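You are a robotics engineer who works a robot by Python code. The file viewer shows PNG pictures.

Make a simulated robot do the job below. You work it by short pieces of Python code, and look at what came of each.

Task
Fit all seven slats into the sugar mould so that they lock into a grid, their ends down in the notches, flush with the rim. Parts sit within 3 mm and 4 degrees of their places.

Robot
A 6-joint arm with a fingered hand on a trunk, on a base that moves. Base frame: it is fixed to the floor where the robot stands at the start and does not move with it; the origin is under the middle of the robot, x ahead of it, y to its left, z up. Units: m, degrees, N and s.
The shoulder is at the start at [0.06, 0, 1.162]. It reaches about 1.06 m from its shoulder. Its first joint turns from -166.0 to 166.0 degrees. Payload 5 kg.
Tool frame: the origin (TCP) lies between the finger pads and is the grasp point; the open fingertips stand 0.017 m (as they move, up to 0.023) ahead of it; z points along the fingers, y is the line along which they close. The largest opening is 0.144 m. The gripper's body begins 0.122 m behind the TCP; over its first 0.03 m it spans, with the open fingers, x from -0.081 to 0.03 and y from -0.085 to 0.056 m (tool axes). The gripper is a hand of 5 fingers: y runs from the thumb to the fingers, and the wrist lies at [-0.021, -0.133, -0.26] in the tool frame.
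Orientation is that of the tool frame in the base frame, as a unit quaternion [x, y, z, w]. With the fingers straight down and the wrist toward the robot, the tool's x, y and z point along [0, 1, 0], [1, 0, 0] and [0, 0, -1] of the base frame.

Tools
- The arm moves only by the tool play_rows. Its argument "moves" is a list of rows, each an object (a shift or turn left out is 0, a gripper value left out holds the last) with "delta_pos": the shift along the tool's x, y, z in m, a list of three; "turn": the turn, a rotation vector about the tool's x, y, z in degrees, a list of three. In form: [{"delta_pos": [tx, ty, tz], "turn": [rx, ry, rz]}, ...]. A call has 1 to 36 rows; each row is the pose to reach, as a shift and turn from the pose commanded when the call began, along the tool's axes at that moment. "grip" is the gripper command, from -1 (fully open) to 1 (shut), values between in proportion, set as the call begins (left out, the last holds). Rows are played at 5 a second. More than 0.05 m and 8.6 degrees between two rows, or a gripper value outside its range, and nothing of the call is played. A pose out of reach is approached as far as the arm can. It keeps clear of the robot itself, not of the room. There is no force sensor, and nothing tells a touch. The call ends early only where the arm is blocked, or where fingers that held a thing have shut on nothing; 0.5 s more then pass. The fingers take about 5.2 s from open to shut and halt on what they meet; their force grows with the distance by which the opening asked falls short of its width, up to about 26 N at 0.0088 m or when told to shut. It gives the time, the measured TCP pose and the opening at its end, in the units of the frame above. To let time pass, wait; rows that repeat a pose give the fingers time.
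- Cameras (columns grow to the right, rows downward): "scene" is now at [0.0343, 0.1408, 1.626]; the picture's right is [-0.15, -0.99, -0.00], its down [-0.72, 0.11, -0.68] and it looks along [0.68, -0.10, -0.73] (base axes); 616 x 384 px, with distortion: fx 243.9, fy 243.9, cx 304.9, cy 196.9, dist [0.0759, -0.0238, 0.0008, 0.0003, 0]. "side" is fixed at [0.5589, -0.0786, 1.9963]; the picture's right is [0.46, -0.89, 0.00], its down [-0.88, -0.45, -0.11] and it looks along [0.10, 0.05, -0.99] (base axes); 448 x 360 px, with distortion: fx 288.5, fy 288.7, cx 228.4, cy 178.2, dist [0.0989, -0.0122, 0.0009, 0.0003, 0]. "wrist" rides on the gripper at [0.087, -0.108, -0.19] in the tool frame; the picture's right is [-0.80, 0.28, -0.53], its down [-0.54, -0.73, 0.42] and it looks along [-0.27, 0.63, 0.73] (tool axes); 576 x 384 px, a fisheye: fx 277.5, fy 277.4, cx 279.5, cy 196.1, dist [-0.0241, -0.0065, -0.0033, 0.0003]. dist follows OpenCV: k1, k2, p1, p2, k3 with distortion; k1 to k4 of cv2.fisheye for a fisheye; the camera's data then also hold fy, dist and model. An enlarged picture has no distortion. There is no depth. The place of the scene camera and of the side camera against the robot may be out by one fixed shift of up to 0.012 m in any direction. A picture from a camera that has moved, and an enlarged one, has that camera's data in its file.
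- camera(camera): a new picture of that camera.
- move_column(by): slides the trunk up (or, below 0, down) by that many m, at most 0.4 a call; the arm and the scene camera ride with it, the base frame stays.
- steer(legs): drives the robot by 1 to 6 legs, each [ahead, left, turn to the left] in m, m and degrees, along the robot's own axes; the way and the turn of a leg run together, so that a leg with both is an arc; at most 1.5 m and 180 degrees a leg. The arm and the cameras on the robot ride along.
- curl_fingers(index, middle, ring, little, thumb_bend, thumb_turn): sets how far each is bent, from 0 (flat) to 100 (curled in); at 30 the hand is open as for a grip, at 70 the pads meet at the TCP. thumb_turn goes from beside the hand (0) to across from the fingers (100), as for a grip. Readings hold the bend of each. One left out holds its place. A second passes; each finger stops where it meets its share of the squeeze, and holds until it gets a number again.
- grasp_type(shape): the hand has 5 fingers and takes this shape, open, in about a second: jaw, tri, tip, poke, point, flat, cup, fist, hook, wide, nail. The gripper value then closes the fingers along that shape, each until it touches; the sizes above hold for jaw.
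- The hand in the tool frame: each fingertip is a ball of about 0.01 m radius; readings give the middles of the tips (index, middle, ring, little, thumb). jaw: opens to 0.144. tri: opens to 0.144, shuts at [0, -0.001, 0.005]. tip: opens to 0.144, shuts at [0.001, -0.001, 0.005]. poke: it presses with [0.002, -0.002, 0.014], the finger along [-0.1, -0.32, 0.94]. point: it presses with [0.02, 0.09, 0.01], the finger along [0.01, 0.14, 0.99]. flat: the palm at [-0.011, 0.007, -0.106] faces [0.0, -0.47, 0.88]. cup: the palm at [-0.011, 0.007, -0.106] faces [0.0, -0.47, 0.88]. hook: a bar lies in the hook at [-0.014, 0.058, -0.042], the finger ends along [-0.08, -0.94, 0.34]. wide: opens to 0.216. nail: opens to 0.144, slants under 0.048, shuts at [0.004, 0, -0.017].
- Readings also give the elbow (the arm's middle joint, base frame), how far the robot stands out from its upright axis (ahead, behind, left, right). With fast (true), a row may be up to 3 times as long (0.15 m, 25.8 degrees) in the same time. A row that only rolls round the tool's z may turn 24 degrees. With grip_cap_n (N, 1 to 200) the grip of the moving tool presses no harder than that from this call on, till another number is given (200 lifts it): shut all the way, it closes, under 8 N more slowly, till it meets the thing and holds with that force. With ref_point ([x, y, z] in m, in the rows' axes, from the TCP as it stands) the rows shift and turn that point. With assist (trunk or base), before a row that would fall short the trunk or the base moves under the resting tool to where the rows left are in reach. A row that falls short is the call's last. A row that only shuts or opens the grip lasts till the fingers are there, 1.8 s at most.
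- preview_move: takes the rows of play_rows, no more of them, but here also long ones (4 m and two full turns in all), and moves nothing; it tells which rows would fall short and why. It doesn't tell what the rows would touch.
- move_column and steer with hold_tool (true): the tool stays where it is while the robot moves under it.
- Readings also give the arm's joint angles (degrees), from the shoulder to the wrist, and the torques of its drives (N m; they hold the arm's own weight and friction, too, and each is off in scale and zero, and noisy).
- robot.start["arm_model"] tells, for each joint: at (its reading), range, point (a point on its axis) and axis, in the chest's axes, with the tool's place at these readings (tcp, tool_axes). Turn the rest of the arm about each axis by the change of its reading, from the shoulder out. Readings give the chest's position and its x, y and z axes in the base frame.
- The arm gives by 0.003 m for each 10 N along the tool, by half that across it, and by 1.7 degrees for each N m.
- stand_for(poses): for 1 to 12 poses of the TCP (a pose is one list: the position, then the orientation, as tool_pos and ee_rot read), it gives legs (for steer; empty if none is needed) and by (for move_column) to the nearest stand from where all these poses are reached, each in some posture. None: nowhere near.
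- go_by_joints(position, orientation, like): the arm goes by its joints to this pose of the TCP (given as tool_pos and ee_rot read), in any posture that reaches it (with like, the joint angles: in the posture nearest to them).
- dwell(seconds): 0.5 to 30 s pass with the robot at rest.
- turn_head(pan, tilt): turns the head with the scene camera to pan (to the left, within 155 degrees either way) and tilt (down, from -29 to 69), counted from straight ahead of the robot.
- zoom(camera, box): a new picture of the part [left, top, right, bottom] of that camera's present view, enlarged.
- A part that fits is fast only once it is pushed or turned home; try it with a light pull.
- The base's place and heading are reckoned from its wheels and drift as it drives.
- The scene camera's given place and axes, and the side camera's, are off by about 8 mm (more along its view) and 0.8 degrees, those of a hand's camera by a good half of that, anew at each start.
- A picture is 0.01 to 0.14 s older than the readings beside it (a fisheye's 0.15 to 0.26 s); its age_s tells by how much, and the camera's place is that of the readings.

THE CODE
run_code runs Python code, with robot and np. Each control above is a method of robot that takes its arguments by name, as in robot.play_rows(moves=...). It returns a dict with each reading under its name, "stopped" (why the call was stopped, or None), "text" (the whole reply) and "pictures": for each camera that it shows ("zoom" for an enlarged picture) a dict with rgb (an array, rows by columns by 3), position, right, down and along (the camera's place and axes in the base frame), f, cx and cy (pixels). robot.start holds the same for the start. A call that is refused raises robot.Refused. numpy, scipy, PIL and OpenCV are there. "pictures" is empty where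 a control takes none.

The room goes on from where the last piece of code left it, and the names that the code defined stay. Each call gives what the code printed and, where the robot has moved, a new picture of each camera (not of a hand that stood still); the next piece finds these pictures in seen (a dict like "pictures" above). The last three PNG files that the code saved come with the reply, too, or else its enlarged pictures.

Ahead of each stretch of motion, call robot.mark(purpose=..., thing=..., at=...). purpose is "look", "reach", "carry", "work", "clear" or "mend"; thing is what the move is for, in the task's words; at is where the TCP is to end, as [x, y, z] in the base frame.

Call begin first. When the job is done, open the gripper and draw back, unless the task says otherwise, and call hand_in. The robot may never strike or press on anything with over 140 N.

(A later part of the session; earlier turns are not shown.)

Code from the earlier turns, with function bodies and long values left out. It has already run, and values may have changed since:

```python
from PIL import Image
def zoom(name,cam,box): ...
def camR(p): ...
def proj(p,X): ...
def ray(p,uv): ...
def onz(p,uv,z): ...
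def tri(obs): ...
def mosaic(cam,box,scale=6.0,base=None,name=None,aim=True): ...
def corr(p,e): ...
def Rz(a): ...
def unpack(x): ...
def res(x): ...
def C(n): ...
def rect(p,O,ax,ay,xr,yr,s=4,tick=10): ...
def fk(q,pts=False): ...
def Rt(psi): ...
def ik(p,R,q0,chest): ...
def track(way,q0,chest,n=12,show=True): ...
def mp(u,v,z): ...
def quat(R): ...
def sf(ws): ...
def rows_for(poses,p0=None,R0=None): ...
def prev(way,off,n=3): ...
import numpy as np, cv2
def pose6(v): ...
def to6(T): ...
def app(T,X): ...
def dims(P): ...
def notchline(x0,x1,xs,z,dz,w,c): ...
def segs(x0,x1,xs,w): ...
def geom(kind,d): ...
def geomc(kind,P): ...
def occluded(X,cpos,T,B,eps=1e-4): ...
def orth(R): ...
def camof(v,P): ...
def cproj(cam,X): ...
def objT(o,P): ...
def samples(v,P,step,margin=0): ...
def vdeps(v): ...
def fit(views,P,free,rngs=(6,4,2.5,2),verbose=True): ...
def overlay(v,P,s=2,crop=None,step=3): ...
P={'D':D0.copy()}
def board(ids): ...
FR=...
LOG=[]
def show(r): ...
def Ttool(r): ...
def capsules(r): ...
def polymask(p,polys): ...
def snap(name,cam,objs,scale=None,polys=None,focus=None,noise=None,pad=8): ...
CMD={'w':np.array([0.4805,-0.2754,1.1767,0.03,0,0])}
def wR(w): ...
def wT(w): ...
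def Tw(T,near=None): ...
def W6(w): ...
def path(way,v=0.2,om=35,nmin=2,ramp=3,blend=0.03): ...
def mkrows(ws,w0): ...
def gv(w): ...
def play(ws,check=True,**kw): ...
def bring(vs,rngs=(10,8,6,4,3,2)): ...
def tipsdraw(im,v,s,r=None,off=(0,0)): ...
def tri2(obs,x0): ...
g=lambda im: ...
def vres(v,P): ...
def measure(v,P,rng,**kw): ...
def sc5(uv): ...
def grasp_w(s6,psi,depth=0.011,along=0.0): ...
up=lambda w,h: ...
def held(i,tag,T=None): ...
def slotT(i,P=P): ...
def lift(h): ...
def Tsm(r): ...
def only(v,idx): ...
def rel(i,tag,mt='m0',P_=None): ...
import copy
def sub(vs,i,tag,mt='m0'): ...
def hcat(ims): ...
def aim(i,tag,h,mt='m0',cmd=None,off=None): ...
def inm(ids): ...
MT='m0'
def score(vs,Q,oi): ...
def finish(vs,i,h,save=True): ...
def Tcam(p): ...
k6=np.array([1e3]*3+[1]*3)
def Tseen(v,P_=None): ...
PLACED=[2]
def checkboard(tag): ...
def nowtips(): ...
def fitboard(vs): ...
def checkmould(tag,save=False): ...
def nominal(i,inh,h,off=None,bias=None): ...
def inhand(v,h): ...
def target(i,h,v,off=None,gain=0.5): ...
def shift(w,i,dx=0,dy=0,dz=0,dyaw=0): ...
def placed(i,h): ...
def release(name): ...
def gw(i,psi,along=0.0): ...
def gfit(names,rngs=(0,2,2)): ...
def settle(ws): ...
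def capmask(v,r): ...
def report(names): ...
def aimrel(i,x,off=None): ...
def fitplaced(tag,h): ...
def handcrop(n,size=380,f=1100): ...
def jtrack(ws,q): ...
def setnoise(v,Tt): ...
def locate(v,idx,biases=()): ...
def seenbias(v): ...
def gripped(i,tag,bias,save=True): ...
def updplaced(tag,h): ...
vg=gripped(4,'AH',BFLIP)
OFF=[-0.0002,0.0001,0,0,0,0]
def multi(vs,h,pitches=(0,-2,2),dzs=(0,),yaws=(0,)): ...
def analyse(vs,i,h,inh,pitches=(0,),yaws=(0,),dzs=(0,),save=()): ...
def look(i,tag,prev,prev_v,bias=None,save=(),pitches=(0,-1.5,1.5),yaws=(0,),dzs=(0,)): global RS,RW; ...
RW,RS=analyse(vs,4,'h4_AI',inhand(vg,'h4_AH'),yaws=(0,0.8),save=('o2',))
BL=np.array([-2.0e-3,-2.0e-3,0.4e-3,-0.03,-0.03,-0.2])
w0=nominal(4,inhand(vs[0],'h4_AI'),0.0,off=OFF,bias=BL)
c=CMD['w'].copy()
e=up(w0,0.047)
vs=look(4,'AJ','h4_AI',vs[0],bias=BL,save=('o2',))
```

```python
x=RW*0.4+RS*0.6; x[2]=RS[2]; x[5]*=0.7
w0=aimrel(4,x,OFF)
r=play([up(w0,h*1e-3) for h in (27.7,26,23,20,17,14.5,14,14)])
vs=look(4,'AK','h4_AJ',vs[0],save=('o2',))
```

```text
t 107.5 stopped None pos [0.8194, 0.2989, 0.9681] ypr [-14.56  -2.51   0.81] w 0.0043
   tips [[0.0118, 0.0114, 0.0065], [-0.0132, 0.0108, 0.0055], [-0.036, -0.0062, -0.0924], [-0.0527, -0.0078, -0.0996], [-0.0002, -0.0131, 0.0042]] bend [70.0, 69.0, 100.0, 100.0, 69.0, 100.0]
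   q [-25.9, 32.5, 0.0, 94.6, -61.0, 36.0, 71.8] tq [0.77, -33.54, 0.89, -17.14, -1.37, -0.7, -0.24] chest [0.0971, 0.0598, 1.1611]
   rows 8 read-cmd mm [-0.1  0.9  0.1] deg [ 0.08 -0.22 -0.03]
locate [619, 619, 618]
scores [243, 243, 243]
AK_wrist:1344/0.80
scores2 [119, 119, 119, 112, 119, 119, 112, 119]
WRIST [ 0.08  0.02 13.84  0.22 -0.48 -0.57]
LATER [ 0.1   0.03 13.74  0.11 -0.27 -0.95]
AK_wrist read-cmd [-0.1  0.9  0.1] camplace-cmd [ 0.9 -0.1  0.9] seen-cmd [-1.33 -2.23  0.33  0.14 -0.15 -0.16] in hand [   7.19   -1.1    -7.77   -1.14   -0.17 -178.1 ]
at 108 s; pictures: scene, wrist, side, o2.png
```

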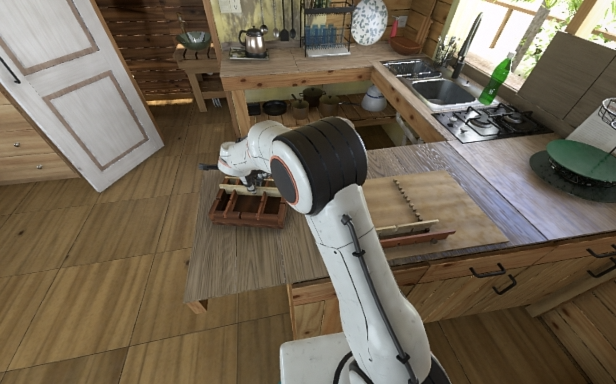

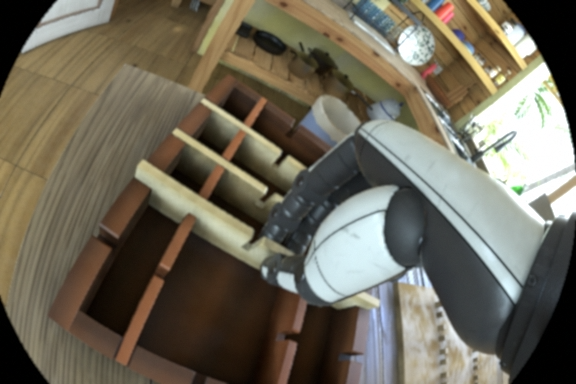

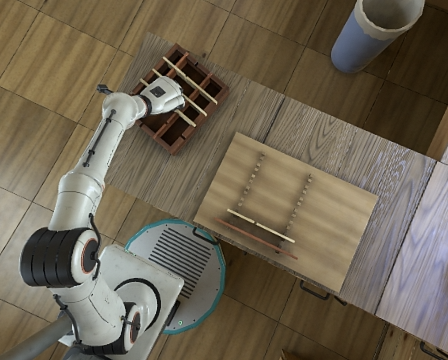

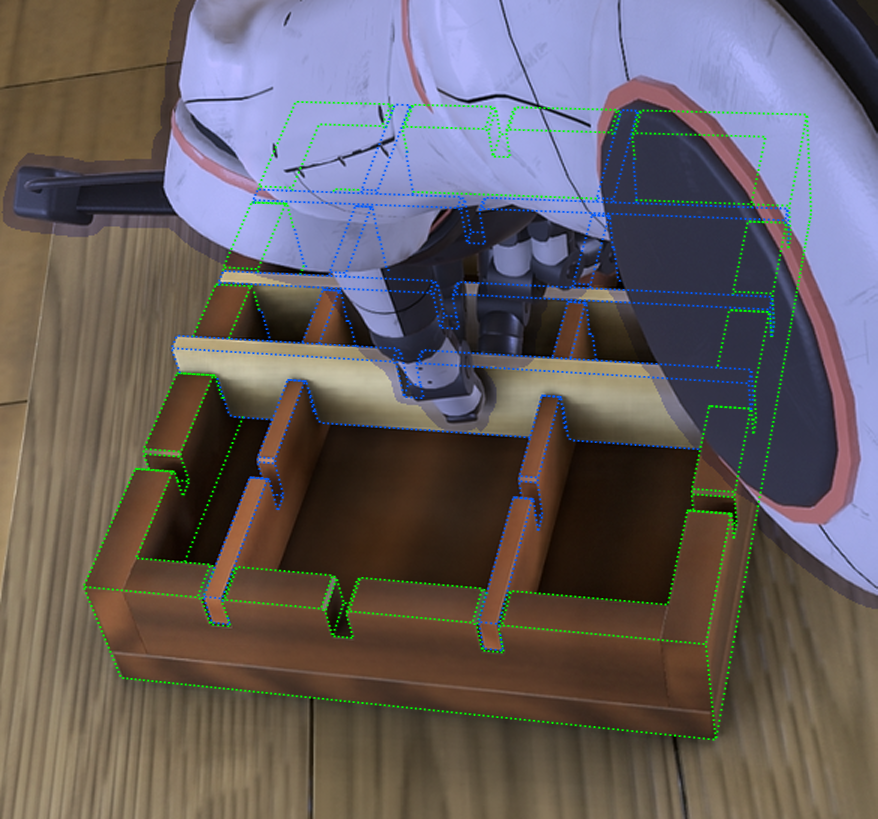

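```python
w1=shift(w0,4,dyaw=-0.1); w1[5]-=0.2
r=play([up(w1,h*1e-3) for h in (11.5,7,2.5,-1.2,-2,-2)])
vs=look(4,'AL','h4_AK',vs[0],save=('o2',),pitches=(0,))
```

```text
t 108.8 stopped None pos [0.821, 0.2998, 0.9544] ypr [-14.49  -2.6    0.74] w 0.0043
   tips [[0.0118, 0.0114, 0.0065], [-0.0132, 0.0108, 0.0055], [-0.036, -0.0062, -0.0924], [-0.0527, -0.0078, -0.0996], [-0.0002, -0.0131, 0.0042]] bend [70.0, 70.0, 100.0, 100.0, 69.0, 100.0]
   q [-25.9, 33.7, 0.0, 95.0, -63.0, 34.8, 74.8] tq [1.31, -30.32, 0.31, -14.46, -0.9, -0.34, -0.31] chest [0.0968, 0.0598, 1.1612]
   rows 6 read-cmd mm [1.5 1.8 2.4] deg [ 0.26 -0.31  0.09]
locate [627, 621, 623]
scores [163]
AL_wrist:1381/0.90
scores2 [74, 74, 73, 74, 74, 73, 74, 73]
WRIST [ 0.5   0.35  0.53  0.07 -0.2  -0.76]
LATER [ 0.18 -0.04 -0.09  0.04 -0.11 -0.78]
AL_wrist read-cmd [1.5 1.8 2.4] camplace-cmd [-0.7  0.9  3.3] seen-cmd [-1.49 -1.83  2.91  0.21 -0.13  0.2 ] in hand [   7.29   -1.19   -7.87   -1.03   -0.61 -178.31]
at 109 s; pictures: scene, wrist, side, o2.png
```

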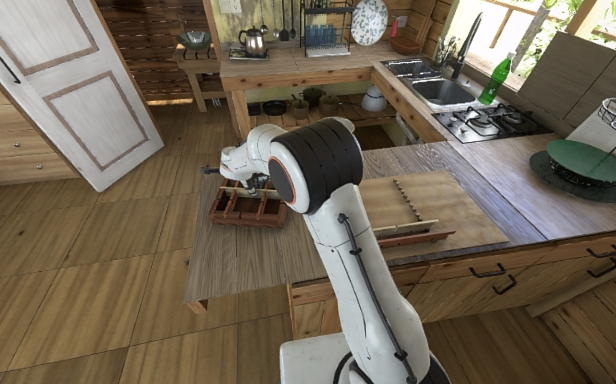

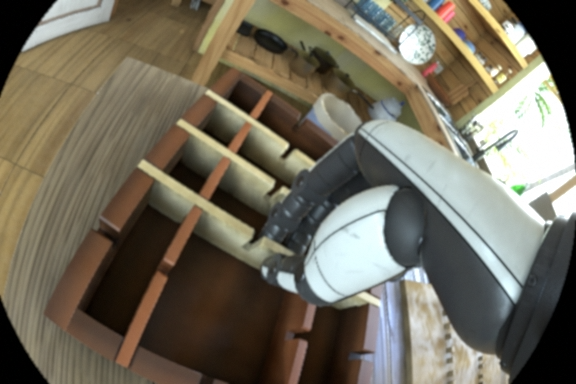

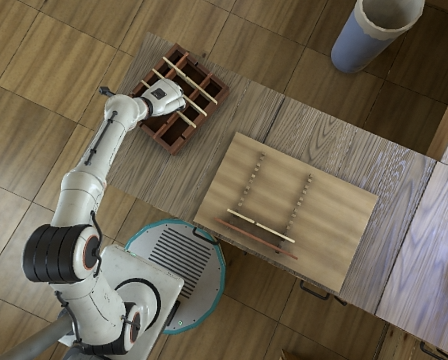

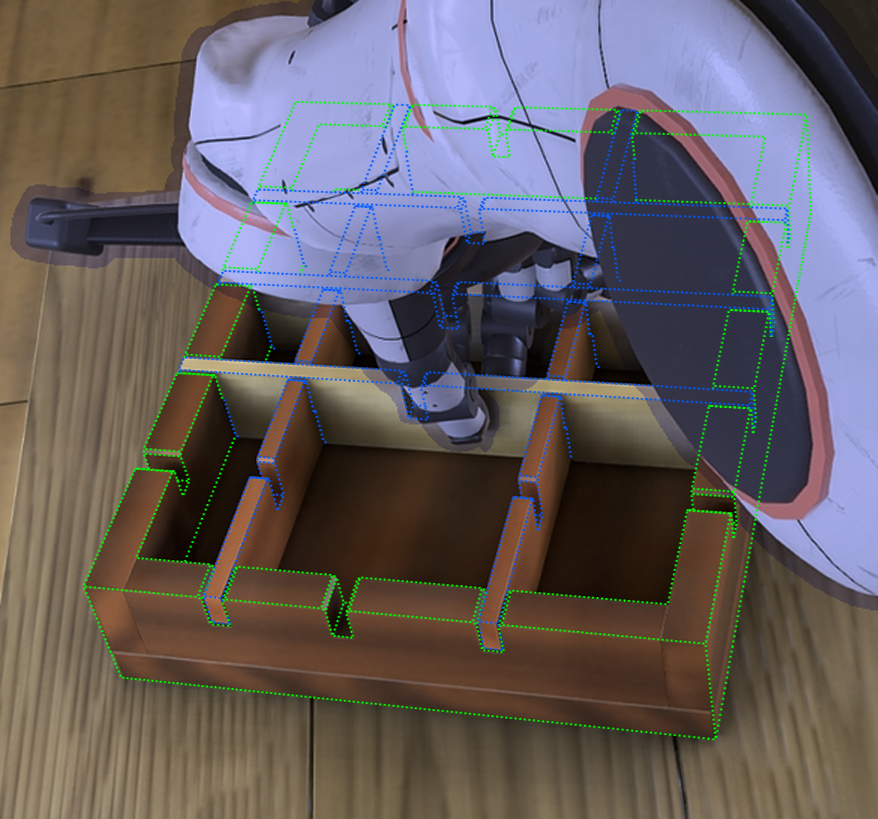

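```python
placed(4,'h4_AL')
Q,Q0=checkboard('AL_b'); assert np.abs(Q['s1']-Q0['s1'])[:2].max()<0.001
BG=np.array([-0.3e-3,0.2e-3,-0.2e-3,0,0,0])
wg=gw(1,1.65,along=-0.0065)-BG
ws=settle(path([up(CMD['w'],0.085),up(wg,0.085),wg],v=0.18,om=40,blend=0.04,ramp=4))[:-1]; ws[-1]=wg
J=jtrack(ws,np.array(LOG[-1]['joint angles'])); print(J.min(0),np.abs(np.diff(J,axis=0)).max(0)); assert J[:,4].min()>12
release('third short slat, seated')
robot.mark(purpose='reach',thing='fourth short slat',at=[float(a) for a in wg[:3]])
r=play(ws); assert abs(r['tool_pos'][2]-wg[2])<0.0035
r=play([wg],grip=1,grip_cap_n=10)
vg=gripped(1,'AM',BG)
d,Q=checkmould('AM',save=True)
```

```text
0 [-0.  -0.1 -0. ] | 1 [-0.  -0.1  0. ] | 
[ -25.8402   -2.086    93.562   -62.0619   14.1008 -119.0127    0.    ] [ 5.7323  4.5664  5.6157 18.3366  4.7    22.5861  0.    ]
t 110.3 stopped None pos [0.8196, 0.2987, 0.9505] ypr [-14.56  -2.53   0.65] w 0.017
   tips [[0.0126, 0.019, 0.0055], [-0.0125, 0.019, 0.0052], [-0.0355, -0.009, -0.0816], [-0.0515, -0.0111, -0.0904], [-0.0001, -0.0198, 0.0035]] bend [65.0, 65.0, 96.0, 97.0, 65.0, 100.0]
   q [-25.9, 33.8, 0.0, 95.1, -63.2, 34.7, 75.1] tq [1.1, -33.05, 0.26, -15.94, -1.26, -0.62, -0.16] chest [0.0971, 0.0598, 1.1611]
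   rows 1 read-cmd mm [ 0.1  0.7 -1.5] deg [ 0.19 -0.24  0.  ]
t 116.3 stopped None pos [0.5759, -0.2054, 0.9485] ypr [ 1.62 -2.19  0.05] w 0.017
   tips [[0.0126, 0.019, 0.0055], [-0.0125, 0.019, 0.0052], [-0.0358, -0.0102, -0.0786], [-0.0516, -0.0111, -0.0881], [-0.0001, -0.0198, 0.0035]] bend [65.0, 65.0, 95.0, 96.0, 65.0, 100.0]
   q [46.4, 12.2, 0.0, 129.0, 62.7, 34.5, -118.5] tq [0.64, -21.66, 0.72, -13.5, 1.37, 1.07, -0.25] chest [0.0977, 0.0586, 1.1616]
   rows 25 read-cmd mm [0.5 0.3 0. ] deg [-0.03  0.01  0.05]
t 117.8 stopped None pos [0.5759, -0.2055, 0.9486] ypr [ 1.62 -2.19  0.05] w 0.0019
   tips [[0.0128, 0.0107, 0.0056], [-0.0127, 0.0124, 0.006], [-0.0351, -0.0104, -0.0868], [-0.0522, -0.0094, -0.094], [0.0005, -0.013, 0.0039]] bend [69.0, 69.0, 99.0, 100.0, 70.0, 100.0]
   q [46.4, 12.2, 0.0, 129.1, 62.8, 34.5, -118.6] tq [1.17, -21.05, 0.23, -13.61, 1.39, 1.0, -0.3] chest [0.0977, 0.0586, 1.1616]
   rows 1 read-cmd mm [0.5 0.2 0.1] deg [-0.03  0.01  0.05]
locate [320, 314]
scores [272, 272, 272]
AM_wrist:742/0.43
moved by grip [-0.08 -0.5   0.01  0.35 -0.18  0.2 ]
AM_wrist read-cmd [0.5 0.2 0.1] camplace-cmd [-0.6  1.  -0.5] seen-cmd [-0.07  0.09  0.7  -0.06 -0.02  0.29] in hand [   6.15   -0.33   -5.1    -0.38   -0.1  -178.  ]
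s0 [ 0. -0.  0. -0. -0.  0.]
mould moved [-0.03 -0.    0.    0.01  0.    0.  ]
  slat 2 [ 0.06  0.28  0.13 -0.13  0.08 -1.52]
  slat 5 [ 0.04  0.1   0.09 -0.11  0.15 -1.59]
  slat 6 [ 0.17  0.52  0.17 -0.01  0.06 -0.33]
  slat 3 [-0.45  0.53  0.17  0.    0.09 -0.47]
  slat 4 [ 0.64 -0.36 -0.03 -0.01  0.02 -0.6 ]
at 118 s; pictures: scene, wrist, side, o1.png, o3.png
```

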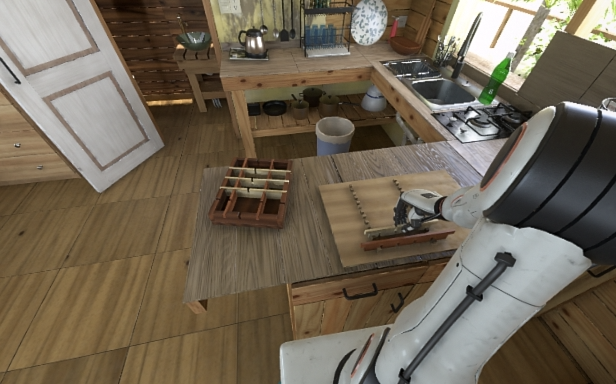

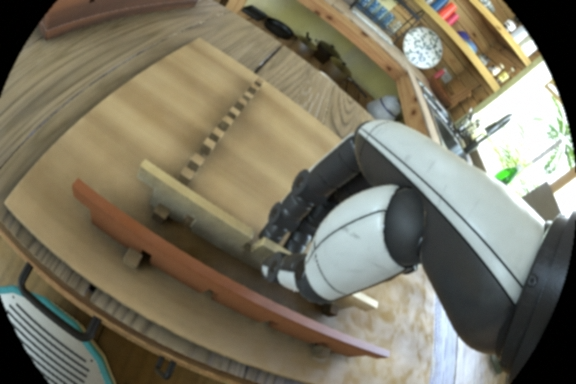

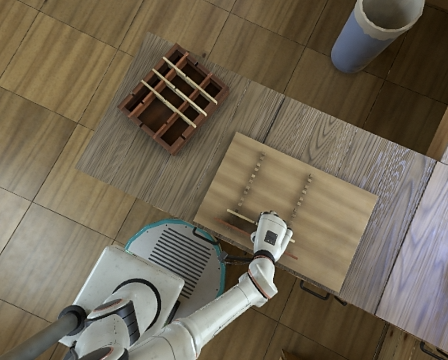

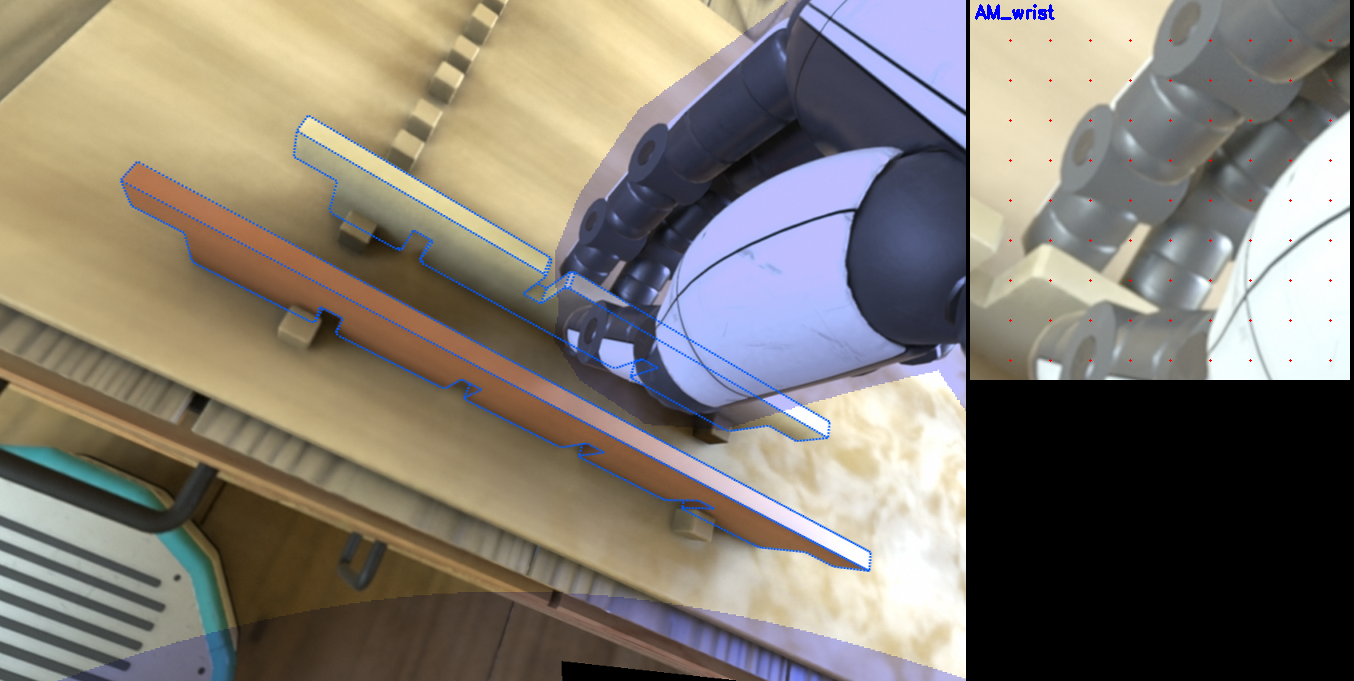

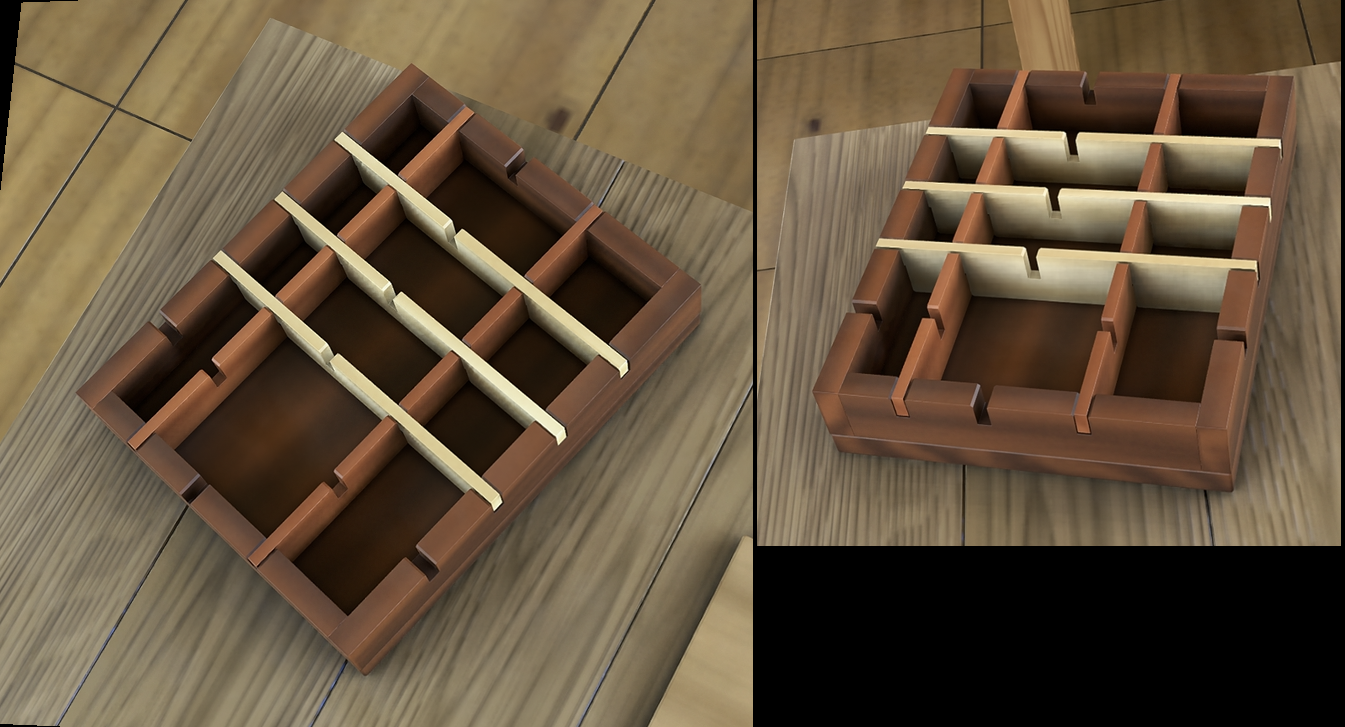

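```python
for i in PLACED: P['p%d'%i]=Q['p%d'%i].copy()
BL=np.array([-1.4e-3,-2.1e-3,0.5e-3,0.1,-0.05,-0.1])
SAG=np.array([0.1,-0.2,0.2,0,-0.5,0])/k6
wp=nominal(1,pose6(to6(inhand(vg,'h1_AM'))+SAG),0.049,off=OFF,bias=BL); print(wp)
robot.mark(purpose='carry',thing='fourth short slat',at=[float(a) for a in up(wp,-0.049)[:3]])
ws=settle(path([up(CMD['w'],0.11),up(wp,0.05),wp],v=0.17,om=40,blend=0.05,ramp=5))
J=jtrack(ws,np.array(LOG[-1]['joint angles'])); print(len(ws),J.min(0),np.abs(np.diff(J,axis=0)).max(0)); assert J[:,4].min()>12
r=play(ws)
vs=look(1,'AN','h1_AM',vg,bias=BL,save=('o2',),pitches=(0,),yaws=(0,-1.2,1.2,-2.5,2.5))
```

```text
[  0.7609   0.3127   1.0059 -14.0499  -1.936    0.7058]
27 [ -29.7368   -7.0185  101.6424  -60.3081   18.0158 -118.1043    0.    ] [ 5.8456  3.7839  4.6705 15.0323  4.419  19.797   0.    ]
t 124.2 stopped None pos [0.7592, 0.314, 1.0067] ypr [-13.82  -1.92   0.97] w 0.0038
   tips [[0.011, 0.0105, 0.0066], [-0.0118, 0.0116, 0.0052], [-0.0363, -0.0059, -0.0937], [-0.0532, -0.0064, -0.1007], [0.0005, -0.013, 0.0039]] bend [69.0, 69.0, 100.0, 100.0, 69.0, 100.0]
   q [-29.8, 22.9, 0.0, 103.2, -60.1, 39.0, 71.7] tq [0.18, -28.47, 0.85, -17.31, -1.36, -0.78, -0.24] chest [0.0968, 0.0604, 1.1624]
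   rows 27 read-cmd mm [-1.7  1.3  0.8] deg [0.23 0.01 0.26]
locate [618, 619, 619]
scores [254, 254, 254, 254, 254]
AN_wrist:1227/0.61
scores2 [179, 179, 157, 179, 179, 179, 179, 179]
WRIST [ 2.38  0.15 49.63  0.27  0.14  2.39]
LATER [ 0.45  1.15 50.51  0.21 -0.03  2.  ]
AN_wrist read-cmd [-1.7  1.3  0.8] camplace-cmd [-2.   0.3  1.3] seen-cmd [-1.21  0.22  0.33  0.17  0.02  0.03] in hand [   6.56   -0.19   -5.67   -0.59   -0.87 -175.67]
at 124 s; pictures: scene, wrist, side, o2.png
```

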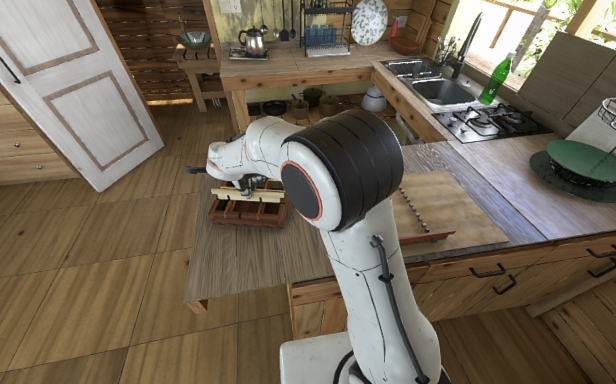

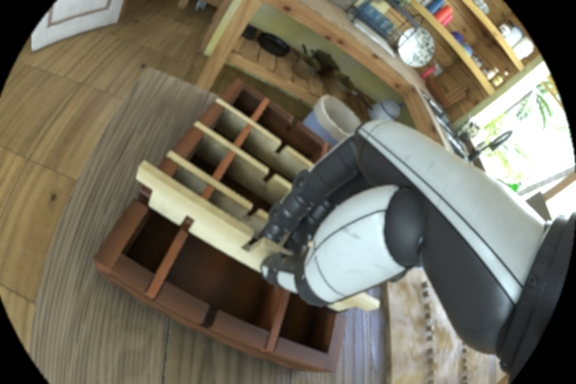

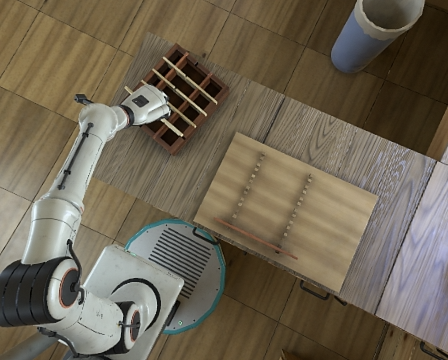

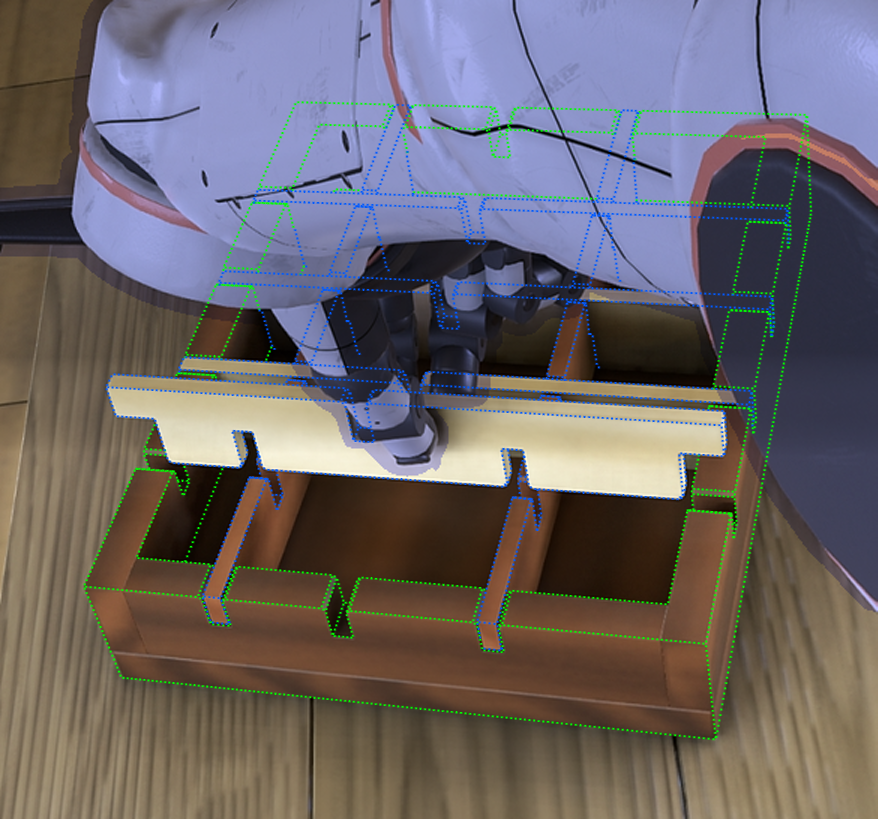

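```python
BL=np.array([-1.8e-3,-1.8e-3,0.7e-3,0.15,0.3,0.0])
OFF=[-0.0001,0.0001,0,0,0,0]
w0=nominal(1,inhand(vs[0],'h1_AN'),0.0,off=OFF,bias=BL); print((w0-aimrel(1,RS,OFF))*k6)
c=CMD['w'].copy(); e=up(w0,0.047)
r=play([(c+e)/2]+[up(w0,h*1e-3) for h in (46.5,44,40,35,30.5,28.3,28,28)])
vs=look(1,'AO','h1_AN',vs[0],bias=BL,save=('o2',))
```

```text
[-0.846   0.4073  0.4145 -0.0464 -0.6654  0.2076]
t 126.3 stopped None pos [0.7611, 0.314, 0.984] ypr [-14.35  -4.69   1.  ] w 0.0016
   tips [[0.011, 0.0105, 0.0066], [-0.0118, 0.0116, 0.0052], [-0.0363, -0.0059, -0.0937], [-0.0532, -0.0064, -0.1007], [0.0005, -0.013, 0.0039]] bend [68.0, 69.0, 100.0, 100.0, 69.0, 100.0]
   q [-30.6, 24.4, 0.0, 105.8, -69.8, 37.1, 83.8] tq [0.46, -29.69, 0.32, -16.57, -1.41, -0.3, -0.18] chest [0.0969, 0.0605, 1.1624]
   rows 9 read-cmd mm [-0.1  1.7  0.1] deg [-0.05 -0.09  0.09]
locate [631, 628, 627]
scores [272, 272, 269]
AO_wrist:1288/0.62
scores2 [107, 107, 107, 100, 107, 107, 107, 107]
WRIST [-0.2   0.22 27.82 -0.48  0.08 -0.18]
LATER [-0.11  0.79 27.58  0.11  0.48 -1.26]
AO_wrist read-cmd [-0.1  1.7  0.1] camplace-cmd [ 0.1 -0.6  1.3] seen-cmd [-2.03 -1.9   0.48 -0.12 -0.01 -0.01] in hand [   6.61   -0.1    -5.7    -0.39   -0.96 -175.54]
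at 126 s; pictures: scene, wrist, side, o2.png
```

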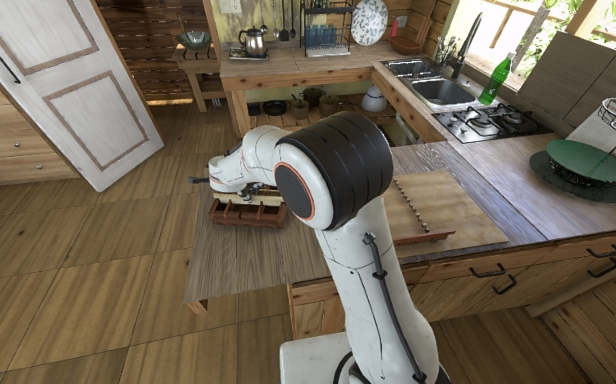

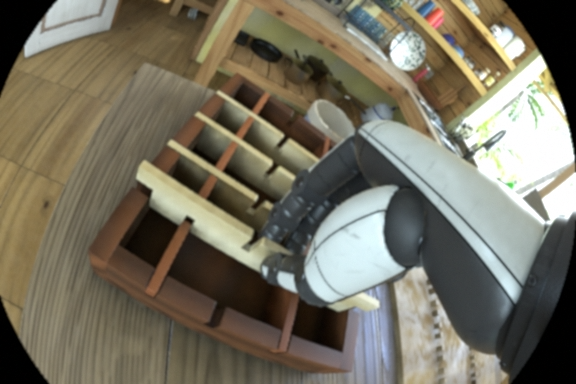

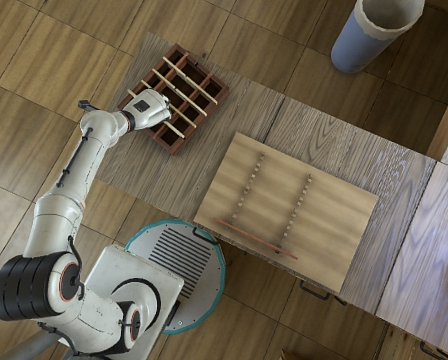

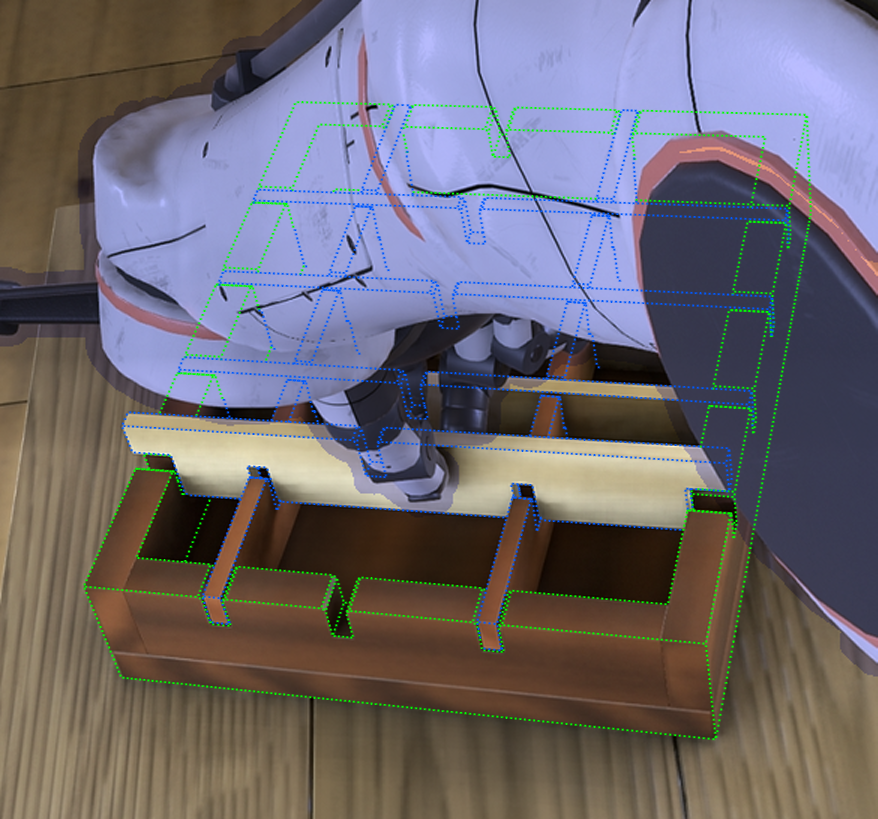

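```python
x=RW*0.45+RS*0.55; x[2]=RS[2]; x[5]*=0.5
w0=aimrel(1,x,OFF)
r=play([up(w0,h*1e-3) for h in (26.5,23.5,20,17,14.5,14,14)])
vs=look(1,'AP','h1_AO',vs[0],save=('o2',))
```

```text
t 127.7 stopped None pos [0.761, 0.3142, 0.9708] ypr [-14.5   -3.89   0.9 ] w 0.0018
   tips [[0.0122, 0.0112, 0.0056], [-0.0118, 0.0116, 0.0052], [-0.0363, -0.0059, -0.0937], [-0.0532, -0.0064, -0.1007], [0.0005, -0.013, 0.0039]] bend [68.0, 69.0, 100.0, 100.0, 69.0, 100.0]
   q [-30.5, 25.8, 0.0, 105.6, -70.3, 36.3, 84.9] tq [0.54, -29.63, 0.18, -16.38, -1.42, -0.16, -0.13] chest [0.0969, 0.0606, 1.1624]
   rows 7 read-cmd mm [-0.6  1.9  0.5] deg [-0.33  0.32 -0.3 ]
locate [632, 623, 623]
scores [228, 226, 225]
AP_wrist:1328/0.70
scores2 [87, 89, 86, 80, 88, 88, 87, 87]
WRIST [-0.08 -0.16 14.57  0.13  1.   -1.01]
LATER [-0.03  0.44 14.23  0.05  0.76 -1.47]
AP_wrist read-cmd [-0.6  1.9  0.5] camplace-cmd [-0.9  0.9  0.3] seen-cmd [-1.79 -2.1   1.53 -0.29  0.14 -0.39] in hand [   6.75   -0.51   -5.06   -1.1    -1.75 -176.9 ]
at 128 s; pictures: scene, wrist, side, o2.png
```

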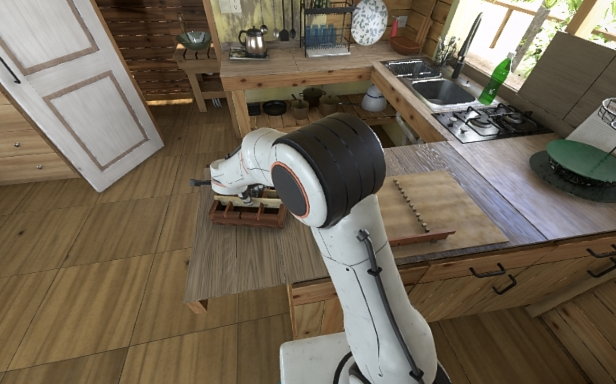

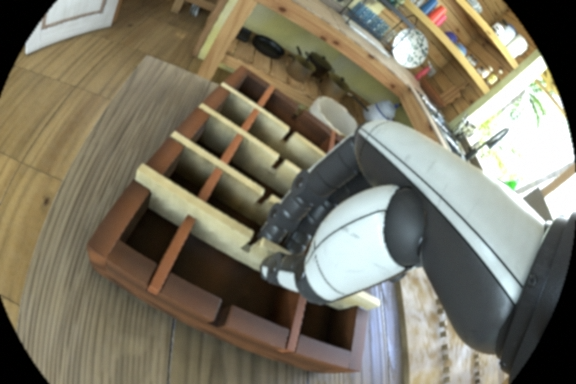

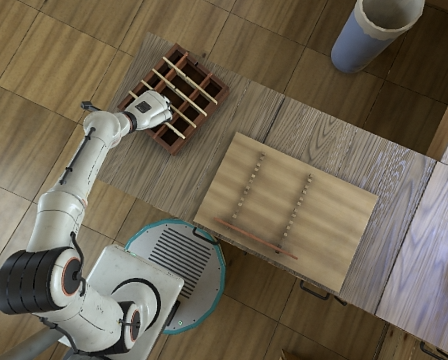

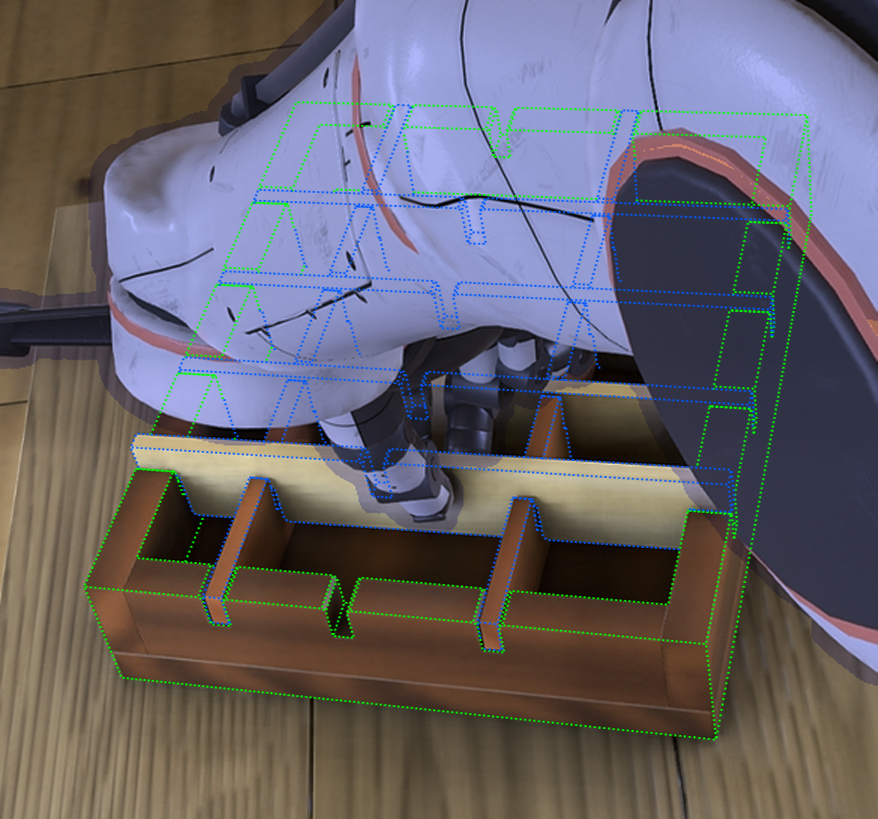

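```python
w1=shift(w0,1,dy=0.0004,dyaw=-0.1)
r=play([up(w1,h*1e-3) for h in (13,10,6,2,-1.2,-2,-2)])
vs=look(1,'AQ','h1_AP',vs[0],save=('o2',),pitches=(0,-1,1.5))
```

```text
t 129.2 stopped None pos [0.7615, 0.3139, 0.9549] ypr [-14.51  -3.96   0.99] w 0.0018
   tips [[0.0122, 0.0112, 0.0056], [-0.0118, 0.0116, 0.0052], [-0.0363, -0.0059, -0.0937], [-0.0532, -0.0064, -0.1007], [0.0005, -0.013, 0.0039]] bend [68.0, 69.0, 100.0, 100.0, 69.0, 100.0]
   q [-30.5, 27.2, 0.0, 105.8, -72.6, 35.4, 88.3] tq [0.42, -28.36, 0.62, -14.05, -0.97, -0.14, -0.25] chest [0.0967, 0.0604, 1.1624]
   rows 7 read-cmd mm [0.3 1.5 0.6] deg [-0.23  0.25 -0.21]
locate [698, 697, 697]
scores [149, 150, 147]
AQ_wrist:1378/0.72
scores2 [53, 53, 53, 42, 53, 53, 53, 53]
WRIST [ 0.29  0.24  0.08 -0.14  0.37 -2.04]
LATER [ 0.63  0.24 -0.19 -0.13  0.3  -1.99]
AQ_wrist read-cmd [0.3 1.5 0.6] camplace-cmd [-0.7  0.1  2.8] seen-cmd [-1.43 -1.75  2.61 -0.24  0.11 -0.34] in hand [   6.72   -0.75   -5.5    -0.83   -1.18 -177.91]
at 129 s; pictures: scene, wrist, side, o2.png
```

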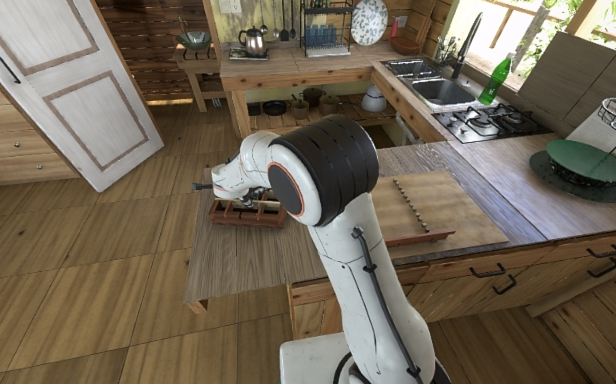

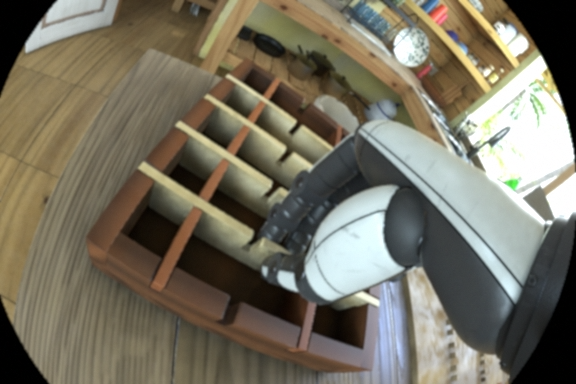

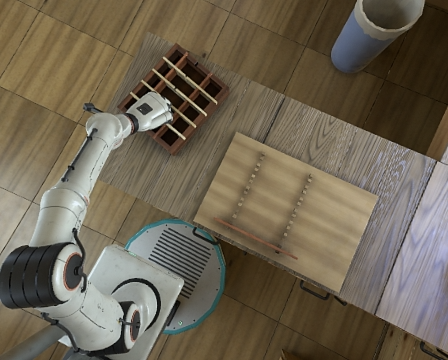

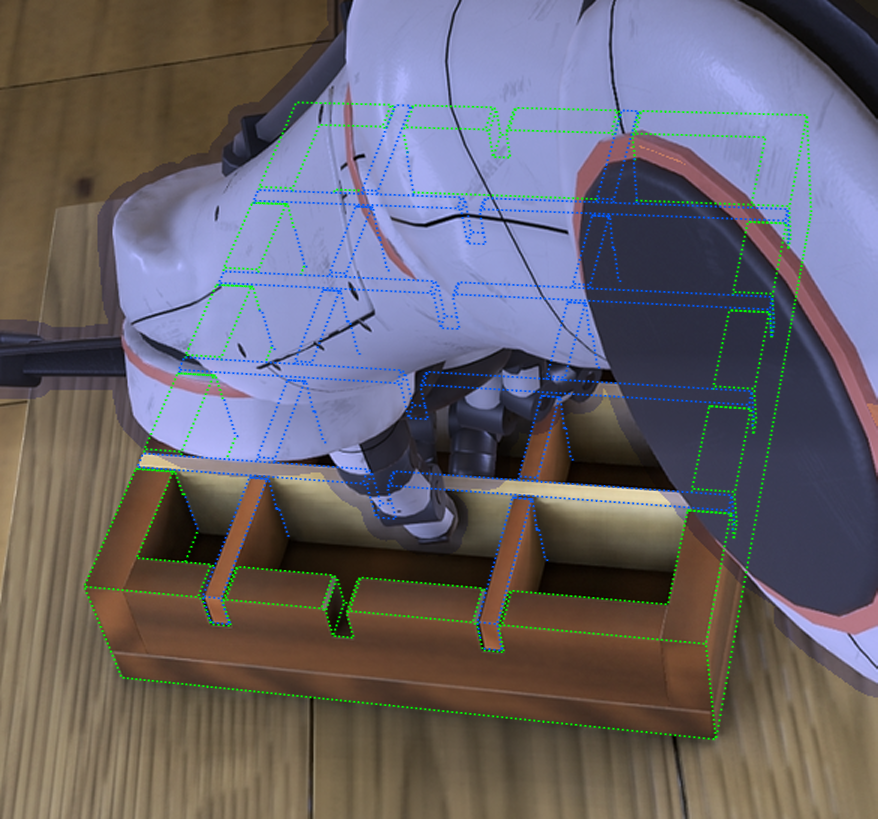

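```python
placed(1,'h1_AQ')
Q,Q0=checkboard('AQ_b'); assert np.abs(Q['s0']-Q0['s0'])[:2].max()<0.001
BG=np.array([-0.2e-3,0.0e-3,0.6e-3,0,0,0]); TILT=-2.8
wg=gw(0,1.65,along=-0.0005)-BG+[0,0,0.0005,0,0,0]
ws=settle(path([up(CMD['w'],0.11),up(wg,0.11),wg],v=0.18,om=40,blend=0.05,ramp=4))[:-1]; ws[-1]=wg
J=jtrack(ws,np.array(LOG[-1]['joint angles'])); print(len(ws),J.min(0),J.max(0),np.abs(np.diff(J,axis=0)).max(0)); assert J[:,4].min()>12
assert robot.preview_move(moves=mkrows(ws,CMD['w']))['text'].startswith('every row')
release('fourth short slat, seated')
robot.mark(purpose='reach',thing='last long slat with its slots down',at=[float(a) for a in wg[:3]])
r=play(ws); assert abs(r['tool_pos'][2]-wg[2])<0.0035
r=play([wg],grip=1,grip_cap_n=10)
vg=gripped(0,'AR',BG)
d,Q=checkmould('AR',save=True)
```

```text
0 [-0.  -0.2 -0. ] | 
26 [ -30.3289  -13.0702  104.1792  -72.8149   16.5325 -126.3581    0.    ] [ 51.9001  26.99   138.1613  63.7881  44.2704  88.5624   0.    ] [ 6.7669  4.626   5.1481 17.7643  5.1447 23.4017  0.    ]
t 130.7 stopped None pos [0.7603, 0.312, 0.9532] ypr [-14.5   -3.89   0.9 ] w 0.0168
   tips [[0.0139, 0.0192, 0.0058], [-0.0118, 0.0196, 0.0046], [-0.0341, -0.0091, -0.0822], [-0.0519, -0.0097, -0.0913], [0.0009, -0.0207, 0.005]] bend [65.0, 65.0, 97.0, 98.0, 66.0, 100.0]
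   q [-30.4, 27.4, 0.0, 106.0, -72.9, 35.2, 88.6] tq [1.11, -30.05, 0.11, -15.31, -1.33, -0.07, -0.25] chest [0.0969, 0.0606, 1.1624]
   rows 1 read-cmd mm [-0.9 -0.4 -1.1] deg [-0.23  0.32 -0.3 ]
t 136.8 stopped None pos [0.5272, -0.1981, 0.9479] ypr [ 1.46 -2.51  0.05] w 0.0172
   tips [[0.0139, 0.0192, 0.0058], [-0.0118, 0.0196, 0.0046], [-0.0345, -0.0102, -0.0795], [-0.0515, -0.012, -0.0876], [0.0009, -0.0207, 0.005]] bend [65.0, 65.0, 95.0, 96.0, 66.0, 100.0]
   q [51.5, 7.7, 0.0, 135.6, 63.8, 37.3, -125.7] tq [1.23, -19.54, 0.58, -12.79, 1.45, 1.34, -0.2] chest [0.0963, 0.0597, 1.1619]
   rows 26 read-cmd mm [-0.3  2.8  0.1] deg [-0.19  0.29  0.05]
t 138.3 stopped None pos [0.5271, -0.1982, 0.9478] ypr [ 1.62 -2.67  0.04] w 0.0041
   tips [[0.0125, 0.0115, 0.0054], [-0.0133, 0.0124, 0.0051], [-0.0354, -0.0099, -0.0868], [-0.0511, -0.0104, -0.0943], [0.0005, -0.0117, 0.0042]] bend [68.0, 69.0, 99.0, 100.0, 69.0, 100.0]
   q [51.6, 7.8, 0.0, 135.6, 63.8, 37.4, -125.8] tq [1.21, -19.1, 1.06, -13.51, 1.28, 1.5, -0.21] chest [0.0963, 0.0596, 1.1619]
   rows 1 read-cmd mm [-0.4  2.7 -0. ] deg [-0.03  0.13  0.04]
locate [110, 119]
scores [327, 327, 327]
AR_wrist:297/0.27
moved by grip [ 0.63  0.36 -0.5  -0.14  0.22  1.32]
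AR_wrist read-cmd [-0.4  2.7 -0. ] camplace-cmd [0.4 1.7 0.2] seen-cmd [-0.29  0.98 -0.92 -0.07 -0.11  0.1 ] in hand [  -0.12    0.93   -6.49    0.08   -0.33 -175.94]
mould moved [-0.03 -0.01  0.    0.01  0.    0.  ]
  slat 2 [ 0.12  0.18 -0.45 -0.05  0.28 -1.62]
  slat 5 [ 0.16  0.18 -0.09  0.05  0.27 -1.58]
  slat 6 [ 0.18  0.53  0.2  -0.01  0.06 -0.34]
  slat 3 [-0.49  0.59  0.19  0.01  0.05 -0.58]
  slat 4 [ 0.37 -0.36 -0.03 -0.02  0.02 -0.6 ]
  slat 1 [ 0.14 -0.43 -0.01 -0.08  0.15 -0.47]
at 138 s; pictures: scene, wrist, side, o1.png, o3.png
```

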